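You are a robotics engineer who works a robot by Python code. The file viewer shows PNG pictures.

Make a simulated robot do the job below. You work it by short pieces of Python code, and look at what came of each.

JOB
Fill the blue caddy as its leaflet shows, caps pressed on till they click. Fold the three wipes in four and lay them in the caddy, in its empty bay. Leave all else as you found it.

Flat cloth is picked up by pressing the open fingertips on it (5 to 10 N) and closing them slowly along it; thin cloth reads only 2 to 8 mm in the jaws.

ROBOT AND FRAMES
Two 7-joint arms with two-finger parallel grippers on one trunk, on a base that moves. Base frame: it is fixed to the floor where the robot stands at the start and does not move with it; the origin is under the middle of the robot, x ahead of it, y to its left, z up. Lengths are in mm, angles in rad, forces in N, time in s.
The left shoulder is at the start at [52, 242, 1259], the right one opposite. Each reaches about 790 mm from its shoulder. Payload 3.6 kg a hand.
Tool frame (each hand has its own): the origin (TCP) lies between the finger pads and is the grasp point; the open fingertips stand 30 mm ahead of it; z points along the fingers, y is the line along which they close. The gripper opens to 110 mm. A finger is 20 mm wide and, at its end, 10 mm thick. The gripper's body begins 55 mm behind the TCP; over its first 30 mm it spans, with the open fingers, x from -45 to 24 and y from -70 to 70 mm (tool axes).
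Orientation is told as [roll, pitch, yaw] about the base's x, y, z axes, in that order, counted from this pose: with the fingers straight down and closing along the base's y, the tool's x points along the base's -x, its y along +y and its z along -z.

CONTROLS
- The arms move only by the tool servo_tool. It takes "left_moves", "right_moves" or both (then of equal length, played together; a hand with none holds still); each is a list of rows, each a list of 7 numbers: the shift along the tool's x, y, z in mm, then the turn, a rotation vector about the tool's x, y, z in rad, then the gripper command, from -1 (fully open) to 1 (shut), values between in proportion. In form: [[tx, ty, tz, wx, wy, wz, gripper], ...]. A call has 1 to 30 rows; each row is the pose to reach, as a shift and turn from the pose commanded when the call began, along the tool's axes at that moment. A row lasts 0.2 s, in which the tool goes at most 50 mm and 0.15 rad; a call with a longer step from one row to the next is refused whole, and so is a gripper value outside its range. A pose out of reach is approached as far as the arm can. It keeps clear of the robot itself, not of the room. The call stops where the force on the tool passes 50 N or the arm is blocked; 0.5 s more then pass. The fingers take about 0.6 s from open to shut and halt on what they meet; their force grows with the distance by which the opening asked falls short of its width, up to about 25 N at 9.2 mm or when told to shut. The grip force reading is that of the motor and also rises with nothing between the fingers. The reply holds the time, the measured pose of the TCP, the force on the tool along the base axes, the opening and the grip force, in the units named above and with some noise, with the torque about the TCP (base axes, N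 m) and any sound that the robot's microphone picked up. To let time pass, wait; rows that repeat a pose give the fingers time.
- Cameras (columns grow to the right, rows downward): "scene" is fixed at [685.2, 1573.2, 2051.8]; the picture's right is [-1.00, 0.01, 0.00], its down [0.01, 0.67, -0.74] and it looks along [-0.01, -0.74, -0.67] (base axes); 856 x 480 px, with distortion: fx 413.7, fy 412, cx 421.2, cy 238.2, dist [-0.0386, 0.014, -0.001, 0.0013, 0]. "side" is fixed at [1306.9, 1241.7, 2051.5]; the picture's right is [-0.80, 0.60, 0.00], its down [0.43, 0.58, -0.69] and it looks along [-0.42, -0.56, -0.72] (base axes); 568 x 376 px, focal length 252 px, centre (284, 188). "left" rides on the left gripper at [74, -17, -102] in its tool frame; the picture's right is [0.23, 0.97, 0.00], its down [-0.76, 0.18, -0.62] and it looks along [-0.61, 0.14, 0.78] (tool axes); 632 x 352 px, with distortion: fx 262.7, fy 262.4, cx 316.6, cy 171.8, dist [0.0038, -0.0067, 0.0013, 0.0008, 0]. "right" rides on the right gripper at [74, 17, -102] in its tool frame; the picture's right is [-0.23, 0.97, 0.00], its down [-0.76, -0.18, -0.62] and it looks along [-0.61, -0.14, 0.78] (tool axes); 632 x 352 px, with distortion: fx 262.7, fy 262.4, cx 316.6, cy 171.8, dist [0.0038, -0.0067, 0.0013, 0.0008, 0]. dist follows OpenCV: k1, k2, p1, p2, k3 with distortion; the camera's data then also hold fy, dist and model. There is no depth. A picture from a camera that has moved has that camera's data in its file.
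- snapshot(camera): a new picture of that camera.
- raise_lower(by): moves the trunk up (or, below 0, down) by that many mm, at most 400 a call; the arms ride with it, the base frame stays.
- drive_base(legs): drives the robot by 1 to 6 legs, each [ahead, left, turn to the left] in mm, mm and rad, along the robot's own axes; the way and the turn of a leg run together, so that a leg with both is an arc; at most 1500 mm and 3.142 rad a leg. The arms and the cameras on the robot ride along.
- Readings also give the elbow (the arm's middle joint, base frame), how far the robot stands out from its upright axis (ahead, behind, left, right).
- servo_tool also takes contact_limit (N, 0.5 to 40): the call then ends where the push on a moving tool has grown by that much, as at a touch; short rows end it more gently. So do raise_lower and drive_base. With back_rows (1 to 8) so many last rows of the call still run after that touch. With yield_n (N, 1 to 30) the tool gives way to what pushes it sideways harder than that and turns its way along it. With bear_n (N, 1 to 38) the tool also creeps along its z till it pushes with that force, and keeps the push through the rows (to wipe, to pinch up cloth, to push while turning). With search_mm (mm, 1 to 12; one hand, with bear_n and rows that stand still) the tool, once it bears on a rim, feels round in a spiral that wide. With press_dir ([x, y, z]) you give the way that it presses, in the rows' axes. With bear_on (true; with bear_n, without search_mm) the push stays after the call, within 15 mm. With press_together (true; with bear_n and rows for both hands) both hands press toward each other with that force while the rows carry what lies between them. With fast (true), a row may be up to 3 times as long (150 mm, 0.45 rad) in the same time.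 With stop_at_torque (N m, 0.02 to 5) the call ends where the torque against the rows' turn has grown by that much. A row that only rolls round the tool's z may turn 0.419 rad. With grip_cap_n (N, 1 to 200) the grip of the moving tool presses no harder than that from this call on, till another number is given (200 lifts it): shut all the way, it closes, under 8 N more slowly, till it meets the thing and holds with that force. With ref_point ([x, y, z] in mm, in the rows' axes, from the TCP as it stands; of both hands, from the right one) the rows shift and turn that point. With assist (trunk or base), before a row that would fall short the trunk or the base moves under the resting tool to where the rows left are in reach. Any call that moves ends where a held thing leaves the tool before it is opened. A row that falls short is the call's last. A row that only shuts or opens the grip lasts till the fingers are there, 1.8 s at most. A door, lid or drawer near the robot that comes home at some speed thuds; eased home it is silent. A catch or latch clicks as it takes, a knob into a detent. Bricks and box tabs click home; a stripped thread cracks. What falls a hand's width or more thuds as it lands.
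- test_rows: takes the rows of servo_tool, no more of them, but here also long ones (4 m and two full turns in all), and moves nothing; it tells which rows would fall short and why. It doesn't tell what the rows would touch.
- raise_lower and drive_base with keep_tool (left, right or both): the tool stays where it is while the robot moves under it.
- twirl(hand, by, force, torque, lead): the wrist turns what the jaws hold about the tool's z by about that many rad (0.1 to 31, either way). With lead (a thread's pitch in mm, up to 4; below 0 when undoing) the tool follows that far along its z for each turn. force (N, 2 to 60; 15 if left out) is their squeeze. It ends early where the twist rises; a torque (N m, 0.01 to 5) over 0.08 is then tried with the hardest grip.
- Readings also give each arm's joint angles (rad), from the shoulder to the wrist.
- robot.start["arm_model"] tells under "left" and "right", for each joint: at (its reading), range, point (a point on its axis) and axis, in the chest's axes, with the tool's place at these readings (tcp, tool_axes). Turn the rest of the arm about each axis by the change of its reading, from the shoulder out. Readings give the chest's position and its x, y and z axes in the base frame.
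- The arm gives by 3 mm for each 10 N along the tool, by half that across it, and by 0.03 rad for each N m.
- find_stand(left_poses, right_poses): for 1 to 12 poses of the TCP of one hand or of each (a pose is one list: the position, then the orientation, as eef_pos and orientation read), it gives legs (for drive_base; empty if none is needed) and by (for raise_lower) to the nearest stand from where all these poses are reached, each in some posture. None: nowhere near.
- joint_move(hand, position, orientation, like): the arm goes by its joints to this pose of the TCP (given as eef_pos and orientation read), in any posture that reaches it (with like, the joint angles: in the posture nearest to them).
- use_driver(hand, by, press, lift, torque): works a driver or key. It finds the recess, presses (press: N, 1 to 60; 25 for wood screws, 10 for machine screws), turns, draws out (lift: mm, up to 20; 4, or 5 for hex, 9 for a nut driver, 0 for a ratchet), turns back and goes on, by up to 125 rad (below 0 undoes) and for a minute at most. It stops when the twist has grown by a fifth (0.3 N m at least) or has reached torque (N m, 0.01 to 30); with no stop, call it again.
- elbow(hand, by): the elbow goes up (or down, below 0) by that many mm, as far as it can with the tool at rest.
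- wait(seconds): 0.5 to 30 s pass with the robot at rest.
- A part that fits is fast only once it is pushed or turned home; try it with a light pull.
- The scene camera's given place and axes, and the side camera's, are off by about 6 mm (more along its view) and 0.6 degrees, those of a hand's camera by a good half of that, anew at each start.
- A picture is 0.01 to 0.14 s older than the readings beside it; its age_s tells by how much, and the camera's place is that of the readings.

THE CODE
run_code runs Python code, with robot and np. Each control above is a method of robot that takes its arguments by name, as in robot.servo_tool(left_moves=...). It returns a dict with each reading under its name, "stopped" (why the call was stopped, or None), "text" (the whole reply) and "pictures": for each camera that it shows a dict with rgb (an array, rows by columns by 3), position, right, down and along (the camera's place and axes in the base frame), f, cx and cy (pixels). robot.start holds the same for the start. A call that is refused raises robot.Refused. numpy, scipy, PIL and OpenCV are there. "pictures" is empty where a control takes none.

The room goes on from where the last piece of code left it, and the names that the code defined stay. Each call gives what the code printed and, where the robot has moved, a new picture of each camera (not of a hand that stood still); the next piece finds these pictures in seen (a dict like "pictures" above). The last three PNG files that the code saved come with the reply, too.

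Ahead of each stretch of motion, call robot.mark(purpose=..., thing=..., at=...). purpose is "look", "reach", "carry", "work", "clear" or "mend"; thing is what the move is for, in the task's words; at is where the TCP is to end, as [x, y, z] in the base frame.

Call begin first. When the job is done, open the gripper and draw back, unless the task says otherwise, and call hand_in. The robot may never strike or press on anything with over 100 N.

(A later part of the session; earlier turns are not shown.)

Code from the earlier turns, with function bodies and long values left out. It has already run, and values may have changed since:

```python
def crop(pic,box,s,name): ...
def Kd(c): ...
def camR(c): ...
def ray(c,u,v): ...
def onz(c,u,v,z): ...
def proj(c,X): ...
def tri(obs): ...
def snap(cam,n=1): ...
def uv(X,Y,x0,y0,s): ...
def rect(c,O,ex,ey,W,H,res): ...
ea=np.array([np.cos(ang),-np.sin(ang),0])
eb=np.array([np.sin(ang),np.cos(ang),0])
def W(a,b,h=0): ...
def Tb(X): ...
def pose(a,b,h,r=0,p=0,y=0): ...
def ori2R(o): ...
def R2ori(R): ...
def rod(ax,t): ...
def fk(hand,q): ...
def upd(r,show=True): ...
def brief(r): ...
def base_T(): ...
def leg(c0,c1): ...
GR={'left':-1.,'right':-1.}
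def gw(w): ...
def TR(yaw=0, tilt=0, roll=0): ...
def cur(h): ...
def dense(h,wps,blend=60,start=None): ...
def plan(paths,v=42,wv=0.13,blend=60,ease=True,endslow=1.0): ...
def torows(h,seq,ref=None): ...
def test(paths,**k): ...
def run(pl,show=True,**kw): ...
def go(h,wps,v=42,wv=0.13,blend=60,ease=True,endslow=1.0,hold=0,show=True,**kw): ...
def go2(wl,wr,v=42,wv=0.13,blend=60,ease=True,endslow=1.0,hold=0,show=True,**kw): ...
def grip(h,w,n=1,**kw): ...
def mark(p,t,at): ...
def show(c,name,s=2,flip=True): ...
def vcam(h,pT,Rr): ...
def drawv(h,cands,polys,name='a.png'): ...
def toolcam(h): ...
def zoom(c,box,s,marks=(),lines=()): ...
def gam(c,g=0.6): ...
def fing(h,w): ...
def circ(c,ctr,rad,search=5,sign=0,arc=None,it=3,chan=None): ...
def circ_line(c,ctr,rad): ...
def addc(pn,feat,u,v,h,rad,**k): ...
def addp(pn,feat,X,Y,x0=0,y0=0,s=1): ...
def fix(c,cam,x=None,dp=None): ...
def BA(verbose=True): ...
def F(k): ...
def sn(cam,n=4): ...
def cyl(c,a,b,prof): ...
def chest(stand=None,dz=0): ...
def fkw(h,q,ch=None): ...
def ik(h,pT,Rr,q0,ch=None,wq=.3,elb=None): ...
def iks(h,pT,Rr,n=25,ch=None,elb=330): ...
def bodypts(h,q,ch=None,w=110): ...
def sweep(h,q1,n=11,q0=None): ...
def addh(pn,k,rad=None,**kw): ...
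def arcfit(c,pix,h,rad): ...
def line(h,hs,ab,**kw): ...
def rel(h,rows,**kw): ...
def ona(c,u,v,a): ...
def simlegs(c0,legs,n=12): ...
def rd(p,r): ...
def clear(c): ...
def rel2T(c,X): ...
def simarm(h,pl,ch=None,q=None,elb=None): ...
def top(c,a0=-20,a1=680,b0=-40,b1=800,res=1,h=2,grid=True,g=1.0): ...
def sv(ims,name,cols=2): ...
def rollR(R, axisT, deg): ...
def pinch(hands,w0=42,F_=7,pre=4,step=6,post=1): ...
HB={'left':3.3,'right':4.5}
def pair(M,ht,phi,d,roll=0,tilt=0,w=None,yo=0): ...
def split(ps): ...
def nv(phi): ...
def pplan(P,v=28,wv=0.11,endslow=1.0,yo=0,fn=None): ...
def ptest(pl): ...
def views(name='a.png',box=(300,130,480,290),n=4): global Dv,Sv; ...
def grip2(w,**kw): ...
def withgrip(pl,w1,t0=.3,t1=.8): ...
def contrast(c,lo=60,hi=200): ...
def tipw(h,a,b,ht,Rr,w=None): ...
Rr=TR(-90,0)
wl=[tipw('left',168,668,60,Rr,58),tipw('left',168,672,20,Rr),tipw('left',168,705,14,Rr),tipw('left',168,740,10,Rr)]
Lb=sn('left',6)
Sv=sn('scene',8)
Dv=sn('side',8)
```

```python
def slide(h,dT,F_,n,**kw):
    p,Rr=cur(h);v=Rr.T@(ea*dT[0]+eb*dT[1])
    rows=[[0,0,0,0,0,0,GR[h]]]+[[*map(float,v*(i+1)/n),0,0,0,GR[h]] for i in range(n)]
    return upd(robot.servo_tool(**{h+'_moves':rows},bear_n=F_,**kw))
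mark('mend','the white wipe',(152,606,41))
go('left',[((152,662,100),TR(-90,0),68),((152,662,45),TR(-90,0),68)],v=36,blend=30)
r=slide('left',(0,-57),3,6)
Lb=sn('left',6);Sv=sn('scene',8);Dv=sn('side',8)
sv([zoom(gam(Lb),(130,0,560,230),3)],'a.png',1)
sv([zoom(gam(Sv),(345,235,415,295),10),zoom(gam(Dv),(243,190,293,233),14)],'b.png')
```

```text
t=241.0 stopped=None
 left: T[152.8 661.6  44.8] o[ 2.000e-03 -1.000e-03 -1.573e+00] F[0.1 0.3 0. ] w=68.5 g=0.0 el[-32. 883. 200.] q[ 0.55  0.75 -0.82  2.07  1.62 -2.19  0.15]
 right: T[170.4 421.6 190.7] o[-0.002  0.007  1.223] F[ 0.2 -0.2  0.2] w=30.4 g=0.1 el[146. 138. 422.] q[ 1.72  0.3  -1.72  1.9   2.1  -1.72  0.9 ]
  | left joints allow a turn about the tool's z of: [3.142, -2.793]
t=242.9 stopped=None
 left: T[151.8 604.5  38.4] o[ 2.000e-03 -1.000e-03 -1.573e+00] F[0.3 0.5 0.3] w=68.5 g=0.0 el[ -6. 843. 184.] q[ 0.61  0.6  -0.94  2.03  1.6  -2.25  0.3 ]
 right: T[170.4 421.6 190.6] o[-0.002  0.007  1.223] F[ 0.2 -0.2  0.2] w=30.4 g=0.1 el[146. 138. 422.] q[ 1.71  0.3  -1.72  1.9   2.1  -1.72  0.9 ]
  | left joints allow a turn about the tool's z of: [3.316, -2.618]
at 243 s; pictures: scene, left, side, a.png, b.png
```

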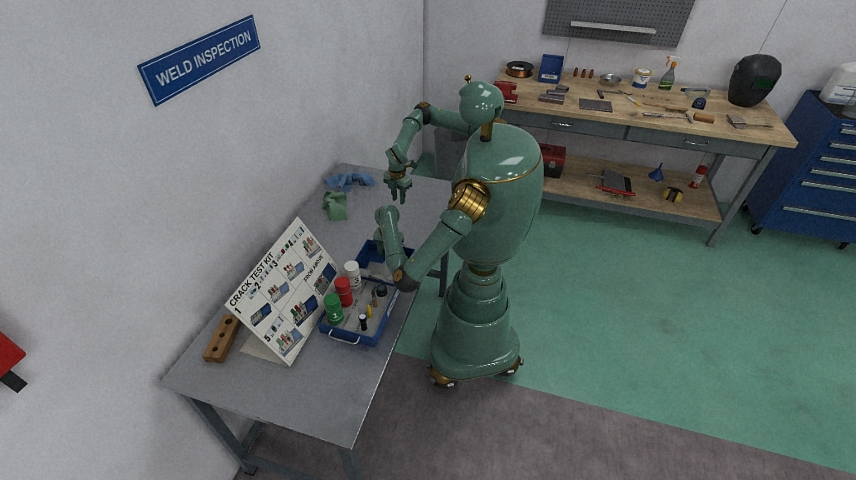

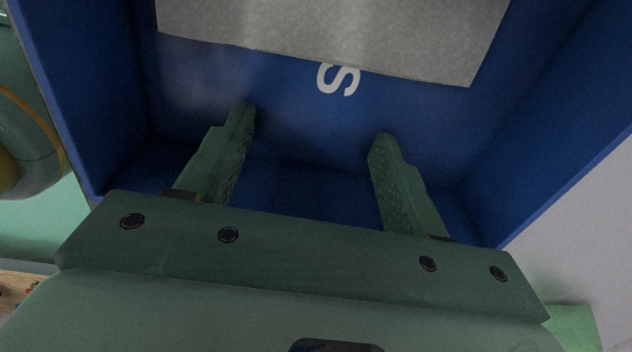

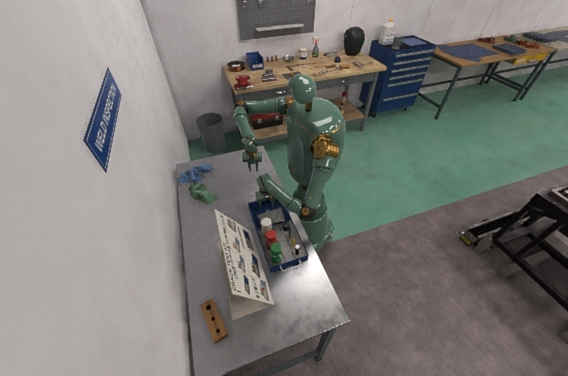

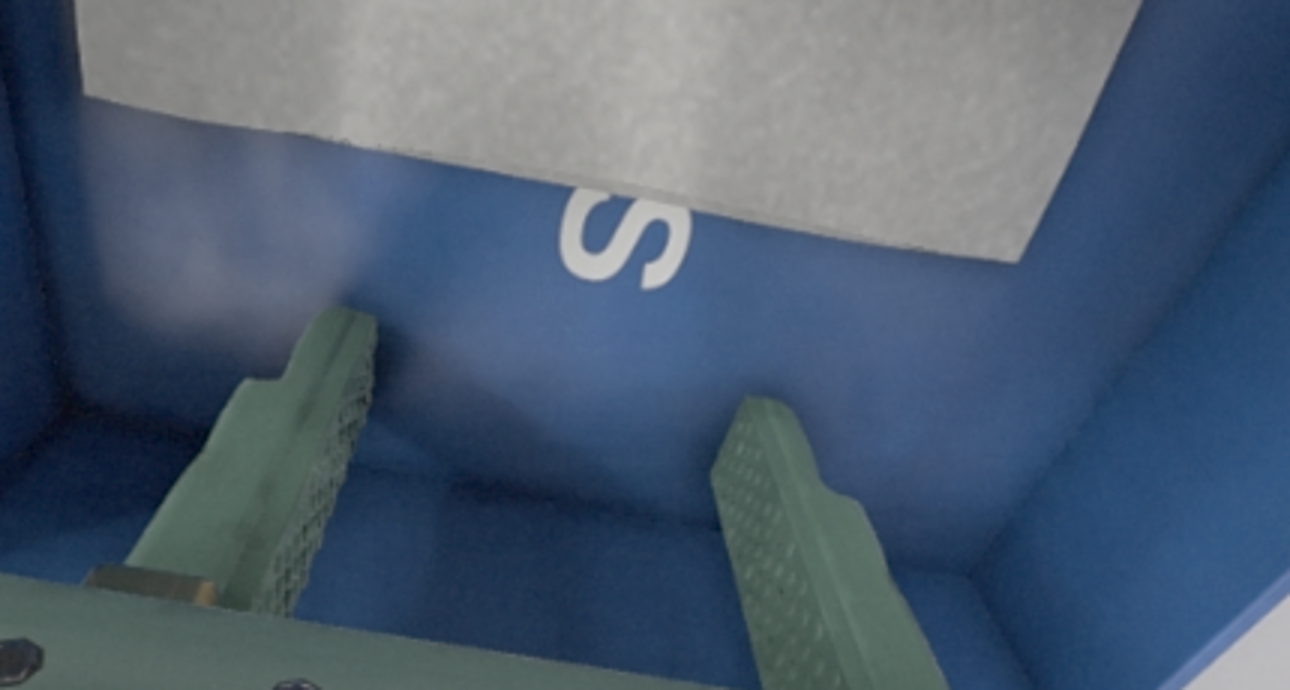

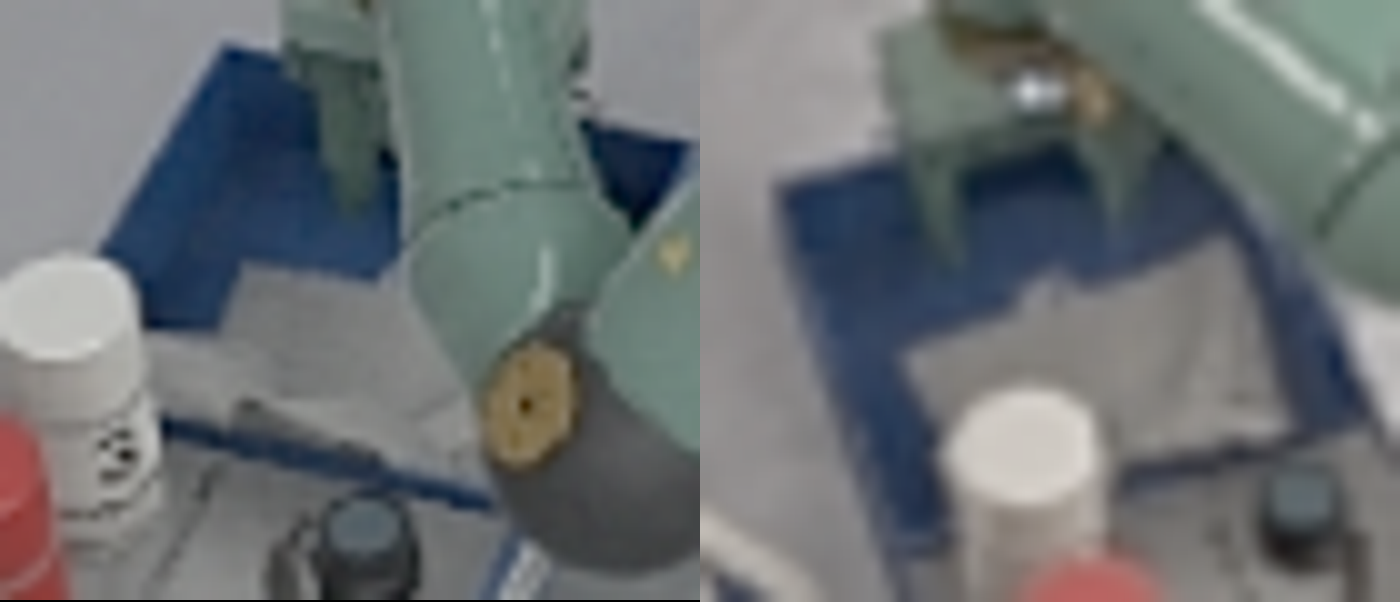

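```python
mark('mend','the white wipe',(152,607,40))
go('left',[((152,625,56),None),((152,663,56),None),((152,663,45),None)],v=25,blend=10)
r=line('left',[42,40,38,36,34],(152,663),contact_limit=4)
hh=Tb(cur('left')[0])[2]
p,Rr=cur('left');v=Rr.T@(-eb*57)
rows=[[0,0,1.0,0,0,0,GR['left']]]*2+[[*map(float,v*(i+1)/6+[0,0,1.0]),0,0,0,GR['left']] for i in range(6)]
r=upd(robot.servo_tool(left_moves=rows,bear_n=4))
Lb=sn('left',6);Sv=sn('scene',8);Dv=sn('side',8)
sv([zoom(gam(Sv),(345,235,415,295),10),zoom(gam(Dv),(243,190,293,233),14)],'b.png')
```

```text
t=244.5 stopped=None
 left: T[152.6 663.4  44.7] o[ 2.000e-03 -1.000e-03 -1.573e+00] F[0.3 0.2 0.1] w=68.5 g=0.0 el[-32. 884. 202.] q[ 0.55  0.75 -0.83  2.07  1.61 -2.18  0.14]
 right: T[170.3 421.7 190.6] o[-0.002  0.007  1.223] F[ 0.3 -0.2  0.2] w=30.4 g=0.1 el[146. 137. 423.] q[ 1.71  0.3  -1.72  1.9   2.1  -1.72  0.89]
  | left joints allow a turn about the tool's z of: [3.142, -2.793]
t=246.1 stopped=stopped in row 5 (left hand): the force on the tool changed by as much as was asked; the commanded pose now lies on the row's line, as far along as the tool got
 left: T[152.3 662.8  38.5] o[ 2.000e-03 -1.000e-03 -1.573e+00] F[-0.2  1.   1.9] w=68.5 g=0.1 el[-34. 884. 199.] q[ 0.53  0.75 -0.83  2.06  1.59 -2.16  0.12]
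 right: T[170.2 421.6 190.6] o[-0.002  0.007  1.223] F[ 0.2 -0.2 -0.1] w=30.4 g=0.0 el[146. 138. 422.] q[ 1.71  0.3  -1.72  1.9   2.1  -1.72  0.89]
  | left joints allow a turn about the tool's z of: [3.142, -2.793]
  | stopped in row 5 (left hand): the force on the tool changed by as much as was asked; the commanded pose now lies on the row's line, as far along as the tool got
t=248.2 stopped=None
 left: T[152.6 607.3  37.5] o[ 0.002  0.004 -1.574] F[-0.1  4.3  5.3] w=68.5 g=0.0 el[ -6. 845. 186.] q[ 0.62  0.61 -0.95  2.02  1.59 -2.24  0.29]
 right: T[170.2 421.9 190.7] o[-0.004  0.007  1.223] F[ 0.2 -0.3  0.1] w=30.4 g=0.1 el[146. 138. 423.] q[ 1.71  0.3  -1.72  1.9   2.1  -1.72  0.89]
  | left joints allow a turn about the tool's z of: [3.142, -2.618]
at 248 s; pictures: scene, side, b.png
```

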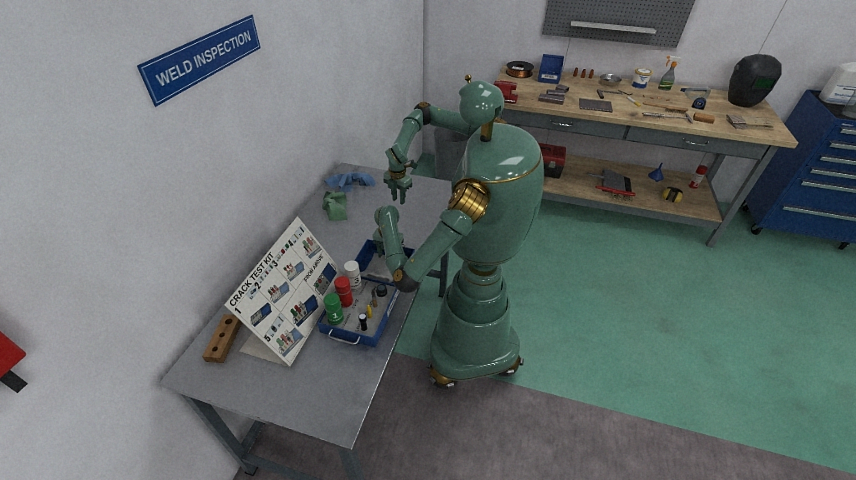

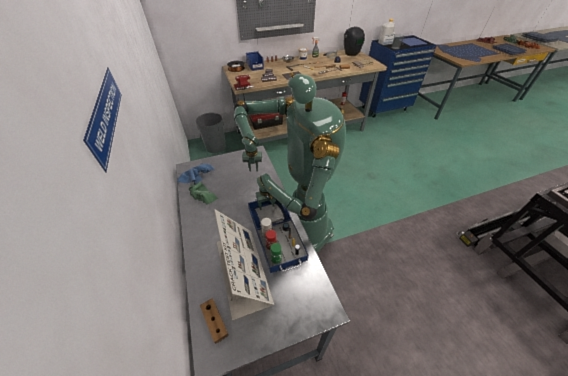

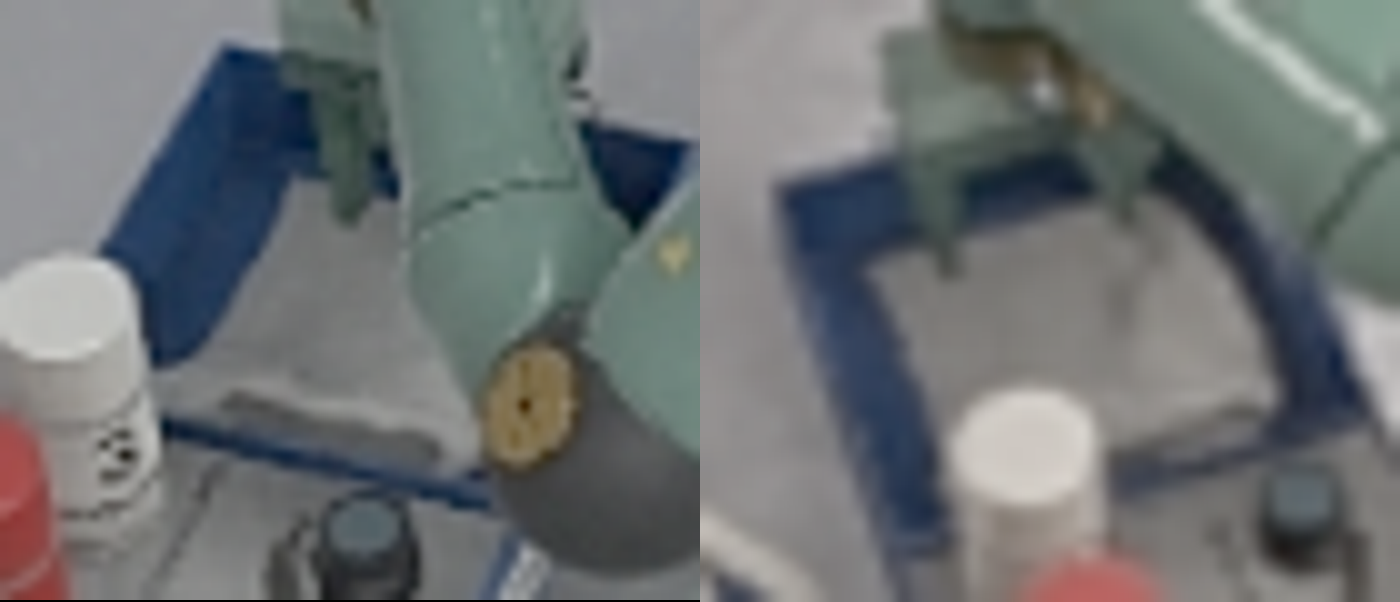

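```python
mark('mend','the white wipe',(165,735,150))
go('left',[((152.5,607,80),None),((165,735,150),None,70)],blend=25)
Lb=sn('left',6);Sv=sn('scene',8);Dv=sn('side',8)
sv([zoom(gam(Lb),(130,0,520,230),3)],'a.png',1)
sv([zoom(gam(Sv),(345,235,415,295),10),zoom(gam(Dv),(243,190,293,233),14)],'b.png')
sv([top(Lb,b0=540,b1=820,a0=30,a1=300,h=8,res=.5),top(Dv,b0=540,b1=820,a0=30,a1=300,h=8,res=.5)],'c.png')
```

```text
t=249.9 stopped=None
 left: T[164.3 734.8 147.7] o[ 0.004 -0.003 -1.575] F[0.  0.2 0.2] w=68.5 g=0.0 el[-30. 943. 282.] q[ 0.74  1.02 -0.73  2.17  2.02 -2.26  0.16]
 right: T[170.4 421.6 190.6] o[-0.002  0.007  1.221] F[ 0.2 -0.  -0.1] w=30.4 g=0.1 el[146. 138. 423.] q[ 1.71  0.3  -1.72  1.9   2.1  -1.72  0.89]
  | left joints allow a turn about the tool's z of: [3.491, -2.967]
at 250 s; pictures: scene, left, side, a.png, b.png, c.png
```

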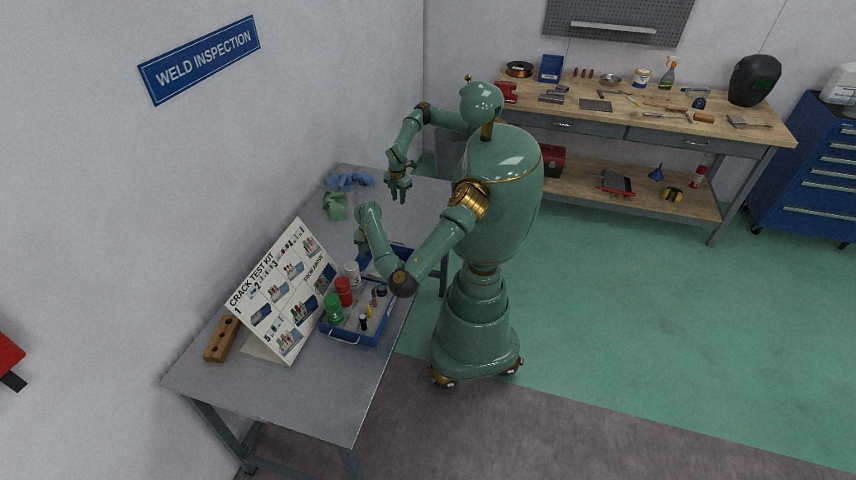

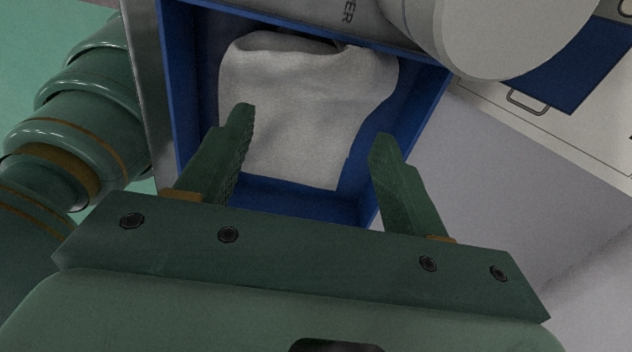

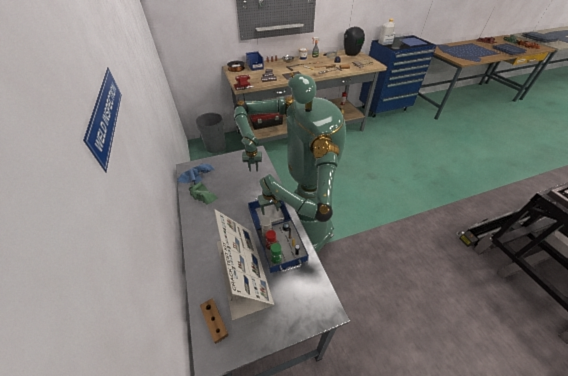

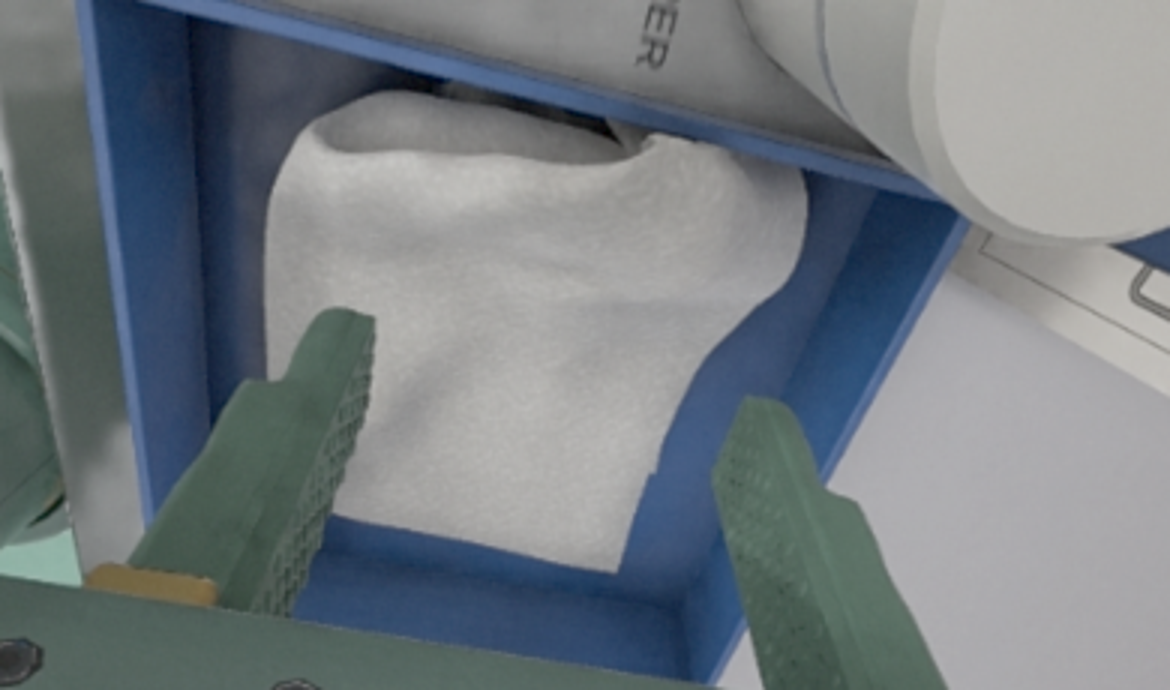

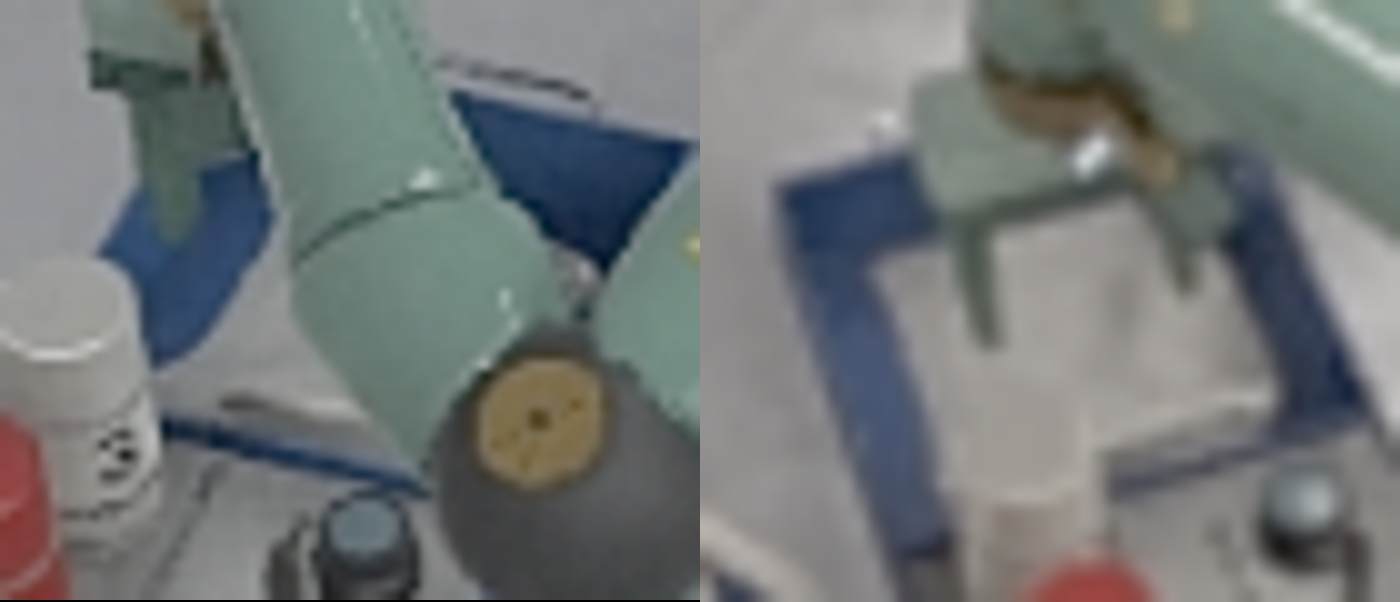

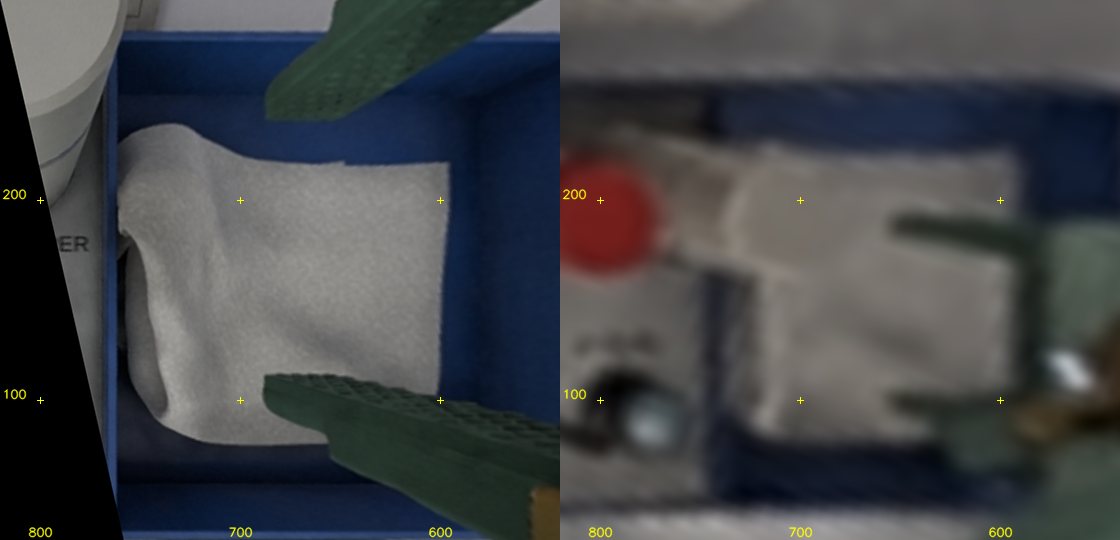

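```python
Lb=sn('left',16)
sv([zoom(contrast(Lb,40,170),(310,60,410,200),9),zoom(contrast(Lb,40,170),(205,20,305,160),9)],'a.png')
Rb=sn('right',8)
sv([zoom(gam(Rb),(310,100,530,220),6)],'b.png')
```

```text
at 250 s; pictures: a.png, b.png
```

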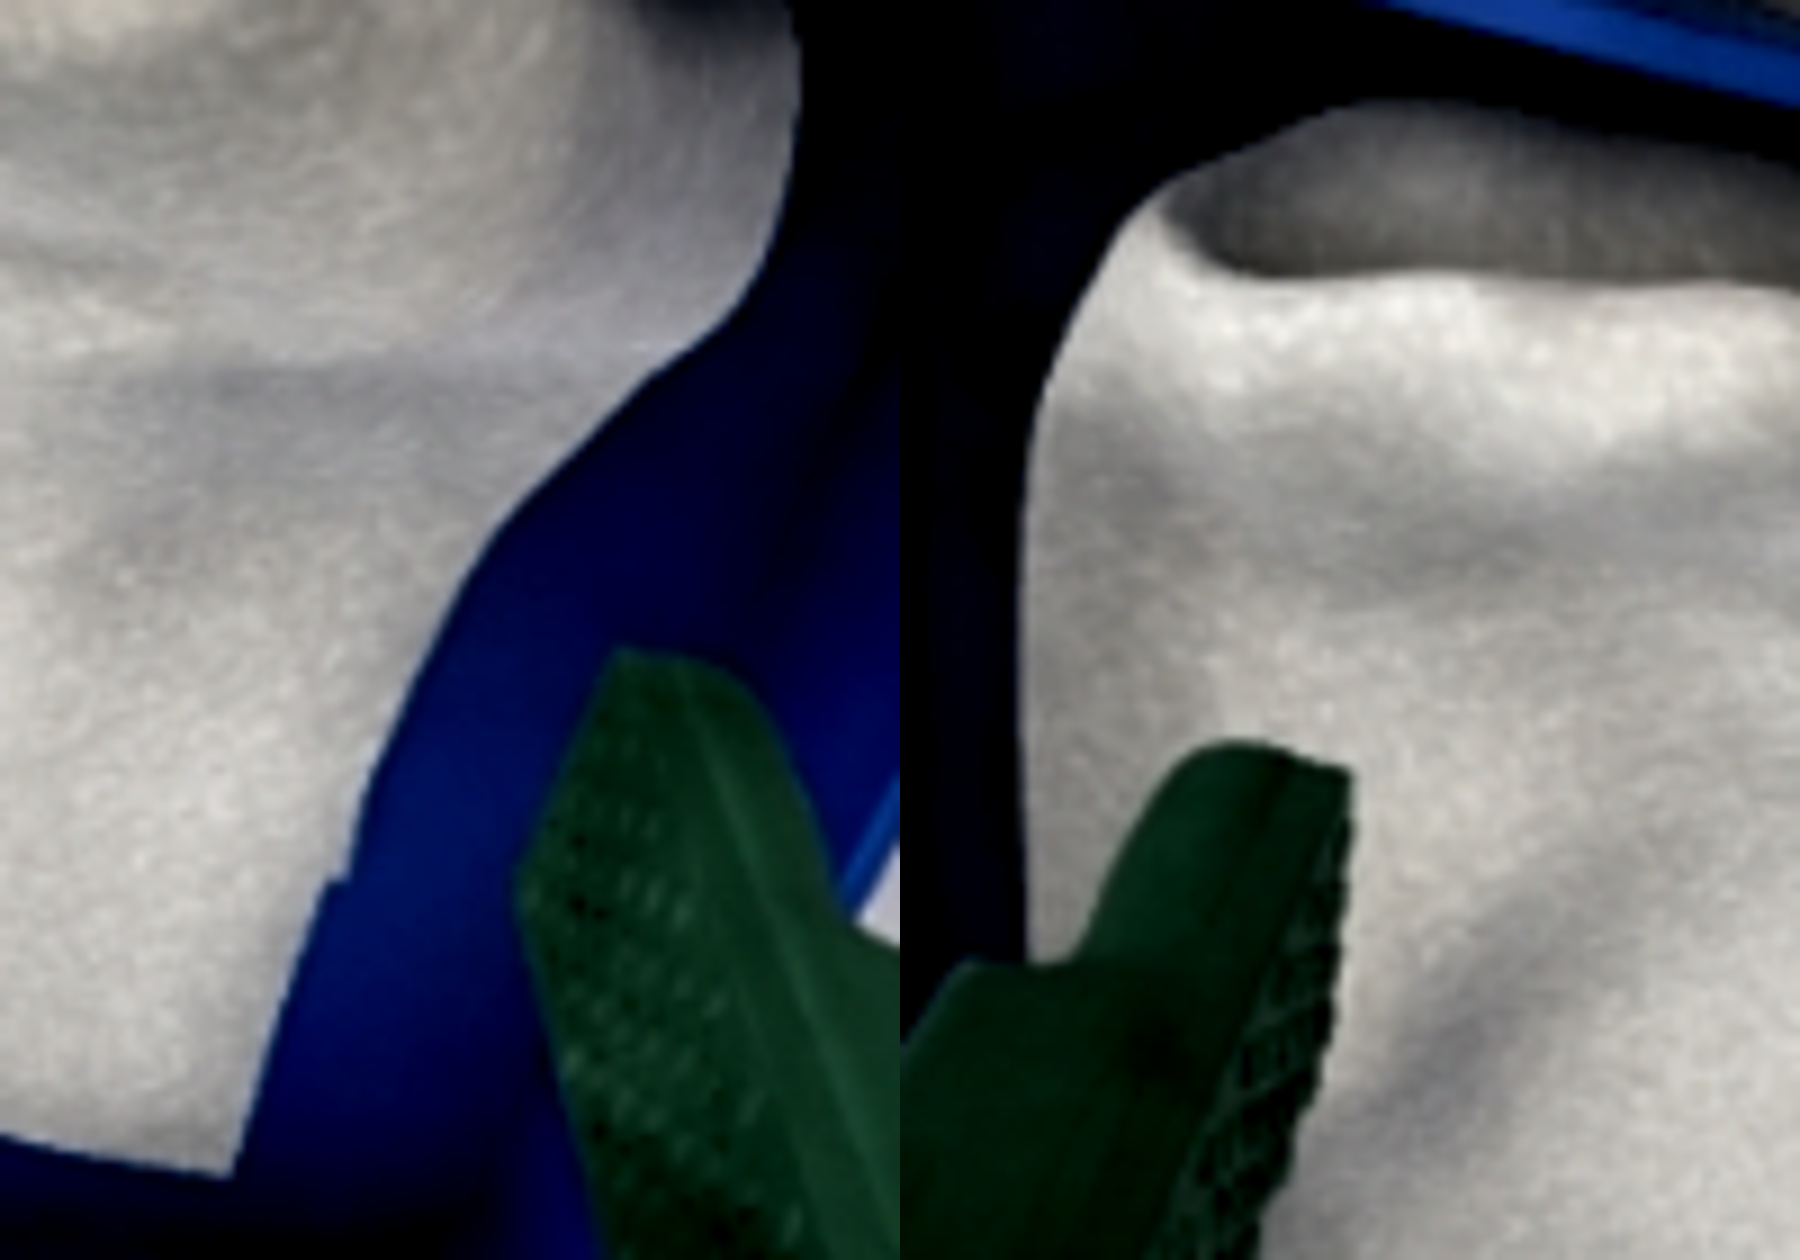

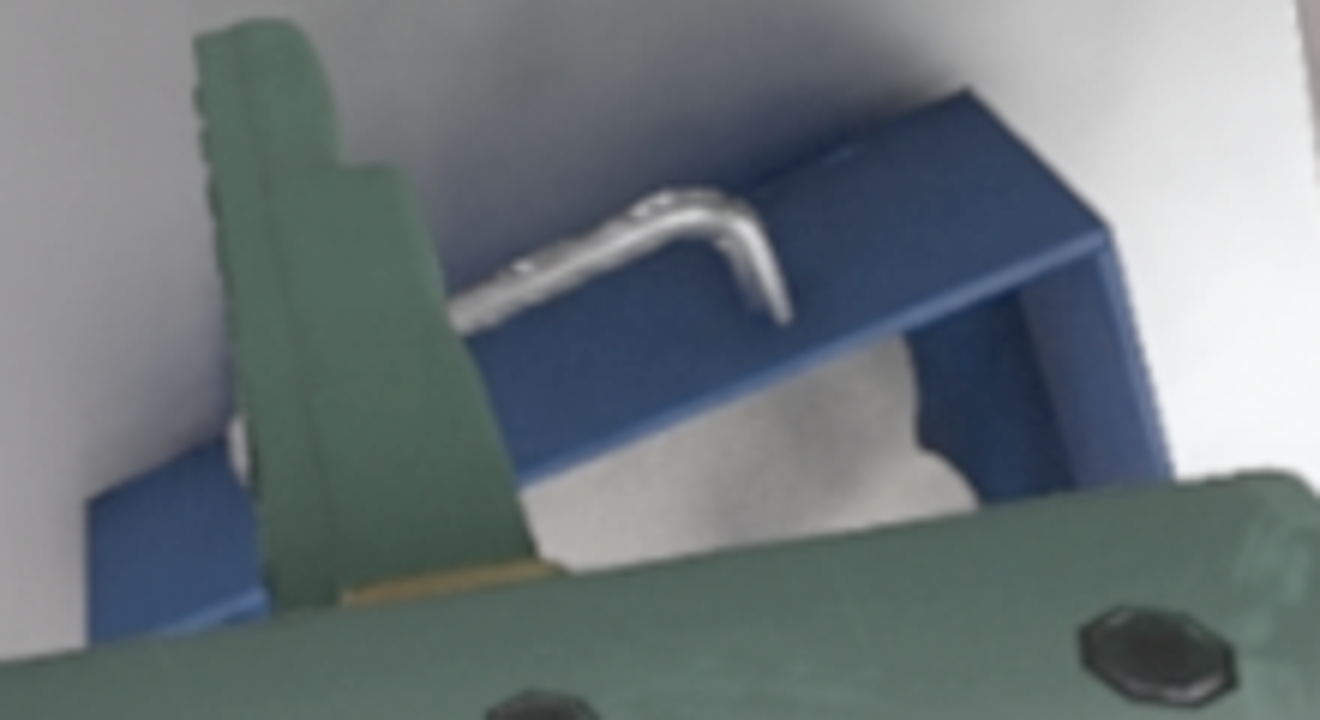

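```python
mark('mend','the white wipe',(190,609,37))
go('left',[((190,609,100),TR(-90,0),34),((190,609,41),TR(-90,0),34)],v=38,blend=35)
La=sn('left')
r=pinch(['left'],w0=34,F_=7,pre=3,step=8,post=1)
Lb=sn('left')
sv([zoom(gam(x),(170,40,470,220),2) for x in(La,Lb)],'a.png')
wl=[tipw('left',190,609,120,TR(-90,0)),tipw('left',200,560,330,TR(-85,25)),tipw('left',225,400,425,TR(-80,50))]
wr=[((170,400,200),TR(75,5),50),((190,250,200),TR(85,35),60),((205,180,190),TR(90,55),60)]
test({'left':wl,'right':wr})
```

```text
t=251.8 stopped=None
 left: T[190.1 608.5  41.2] o[-0.004 -0.002 -1.573] F[0.2 0.2 0.1] w=33.6 g=0.0 el[ 10. 831. 189.] q[ 0.67  0.55 -0.9   1.89  1.61 -2.25  0.2 ]
 right: T[170.4 421.5 190.6] o[-0.002  0.007  1.221] F[ 0.   0.  -0.2] w=30.4 g=0.1 el[146. 138. 423.] q[ 1.71  0.3  -1.72  1.9   2.1  -1.72  0.89]
  | left joints allow a turn about the tool's z of: [3.142, -2.793]
t=254.4 stopped=None
 left: T[189.1 608.3  37.8] o[-0.002  0.    -1.572] F[-1.1  1.2  7.1] w=2.1 g=20.5 el[  9. 831. 187.] q[ 0.66  0.55 -0.9   1.88  1.59 -2.23  0.19]
 right: T[169.9 421.6 190.8] o[-0.004  0.007  1.223] F[0.2 0.2 0. ] w=30.4 g=0.1 el[146. 138. 423.] q[ 1.71  0.3  -1.72  1.9   2.1  -1.72  0.89]
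  | left joints allow a turn about the tool's z of: [3.142, -2.793]
14 rows: every row is in reach
at 254 s; pictures: scene, left, side, a.png
```

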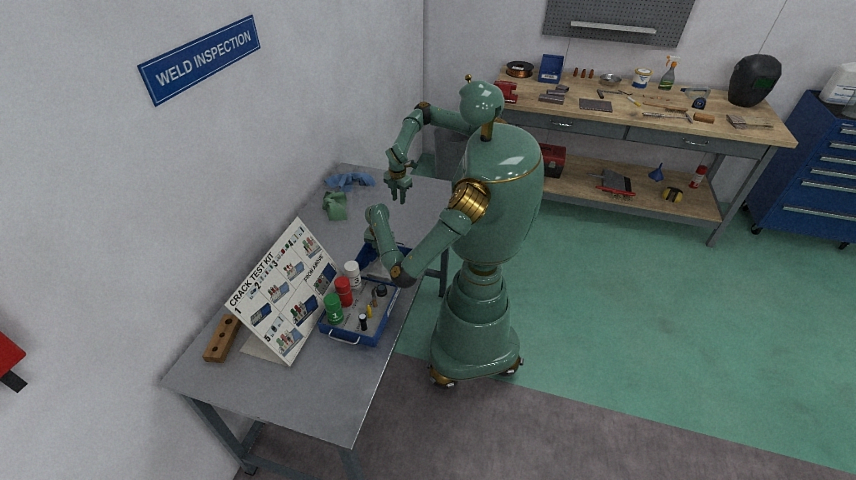

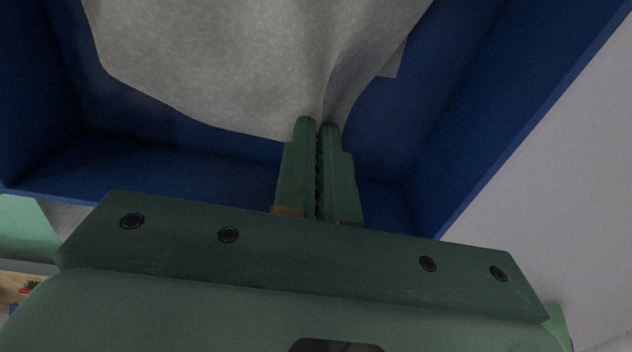

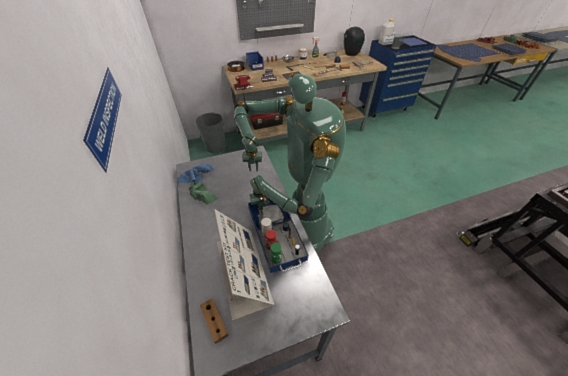

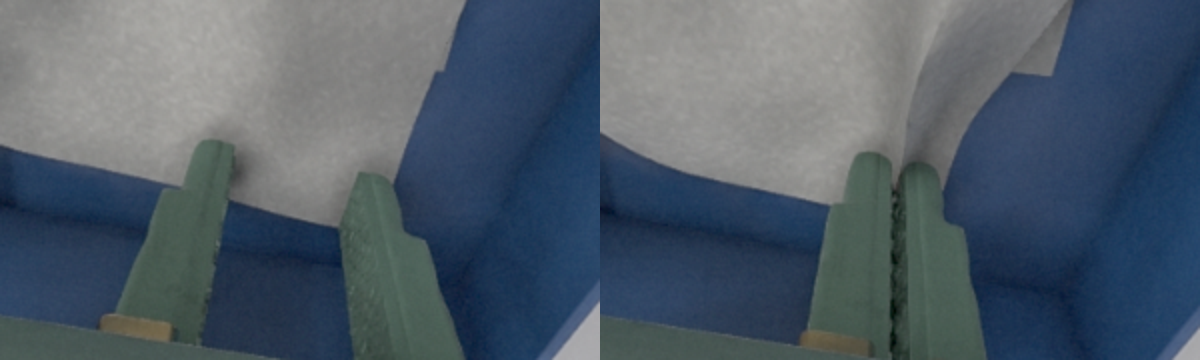

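```python
wl=[tipw('left',190,609,130,TR(-90,0)),tipw('left',195,590,400,TR(-88,38)),tipw('left',215,490,465,TR(-85,52)),tipw('left',225,400,440,TR(-85,52))]
wr=[((172,390,195),TR(75,5),40),((190,250,200),TR(85,35),60),((205,210,190),TR(90,60),70),((210,200,180),TR(90,72),70)]
if 'every' in test({'left':wl,'right':wr})['text']:
    mark('mend','the white wipe',wl[-1][0])
    go2(wl,wr,v=36)
    Lb=sn('left',6);Rb=sn('right',6);views('b.png',(320,90,500,250),6)
    show(gam(Rb,.8),'a.png')
```

```text
17 rows: every row is in reach
t=258.8 stopped=None
 left: T[223.4 424.8 459.3] o[ 0.002 -0.909 -1.483] F[ 0.3  0.6 -0.3] w=2.1 g=20.8 el[145. 746. 352.] q[ 1.39  0.25 -0.62  1.8   2.15 -1.91  0.55]
 right: T[210. 200. 180.] o[ 0.004 -1.257  1.57 ] F[1.5 1.3 2.4] w=69.5 g=0.1 el[-60. -69. 294.] q[ 0.68  1.13 -0.84  1.66  2.86 -1.34 -1.22]
  | left joints allow a turn about the tool's z of: [4.014, -3.316]
  | right joints allow a turn about the tool's z of: [4.189, -2.967]
at 261 s; pictures: scene, right, left, side, b.png, a.png
```

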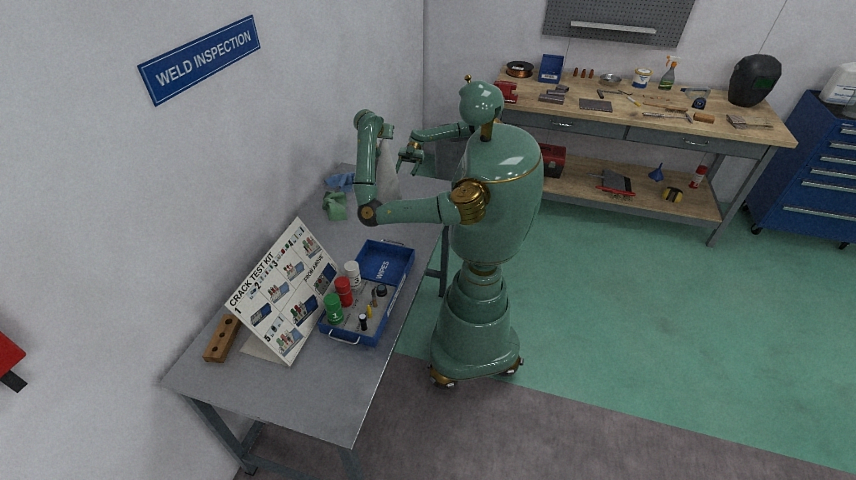

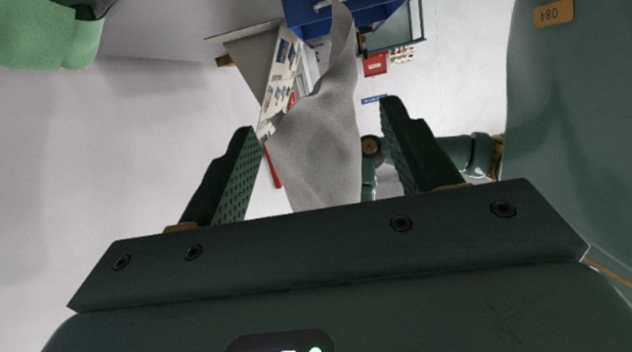

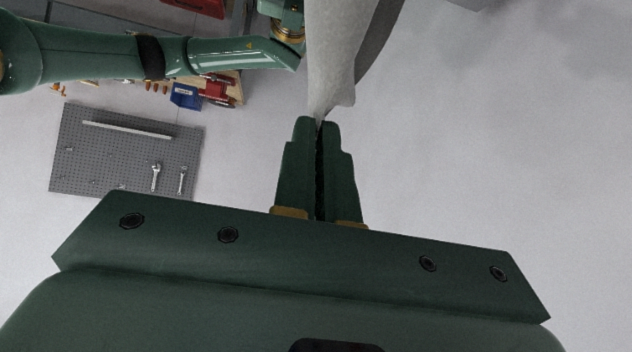

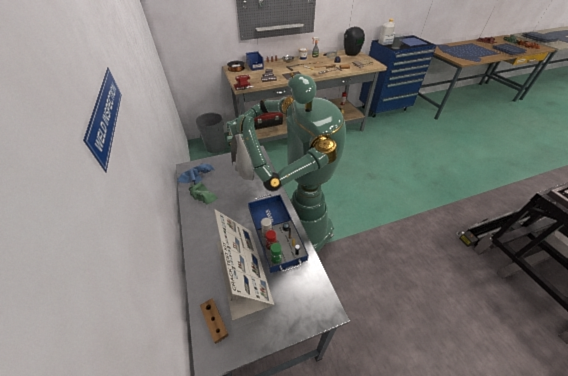

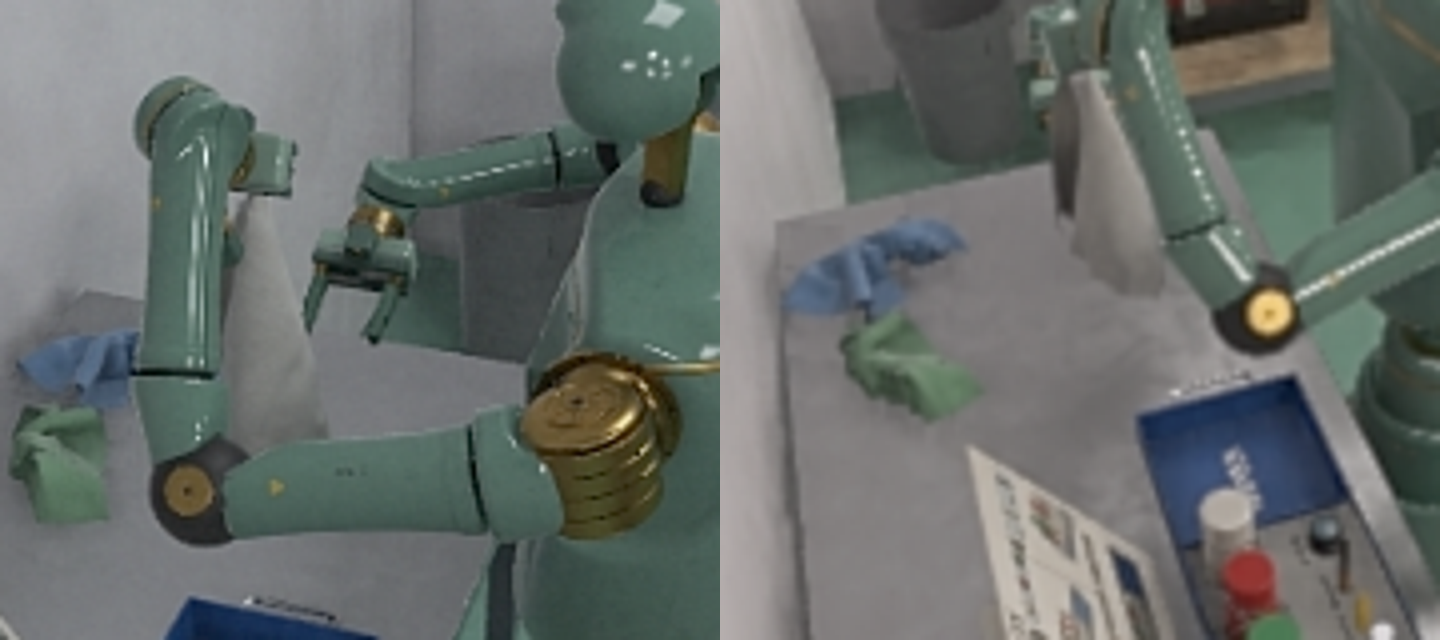

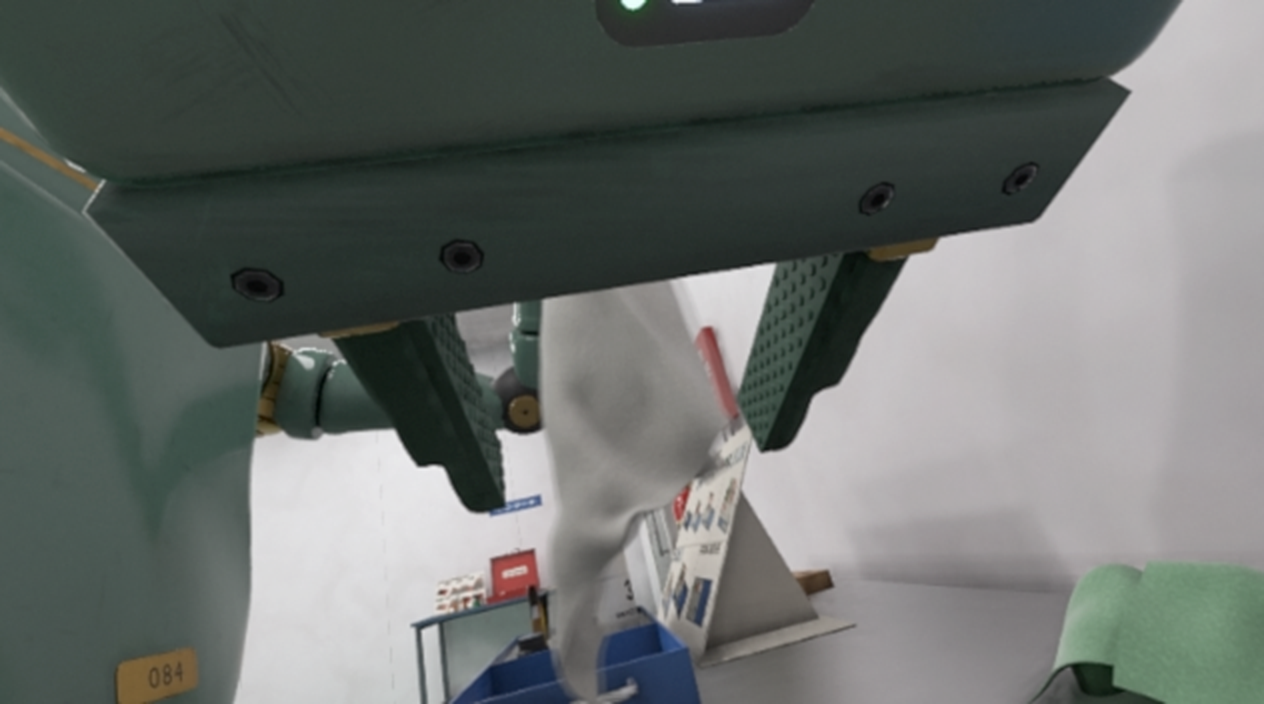

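```python
Ra=sn('right',1);time_=__import__('time');time_.sleep(2.5);Rb=sn('right',1)
print(np.abs(Ra['rgb'].astype(int)-Rb['rgb']).mean())
Rb=sn('right',10);Sv=sn('scene',10);Dv=sn('side',10);Lb=sn('left',4)
sv([zoom(contrast(Rb,70,200),(240,0,400,220),5)[::-1,::-1],zoom(contrast(Sv,40,170),(360,120,420,215),11),zoom(contrast(Dv,50,190),(222,125,267,190),16)],'a.png',3)
```

```text
1.9199720703874186
at 265 s; pictures: none, as the robot has not moved
```

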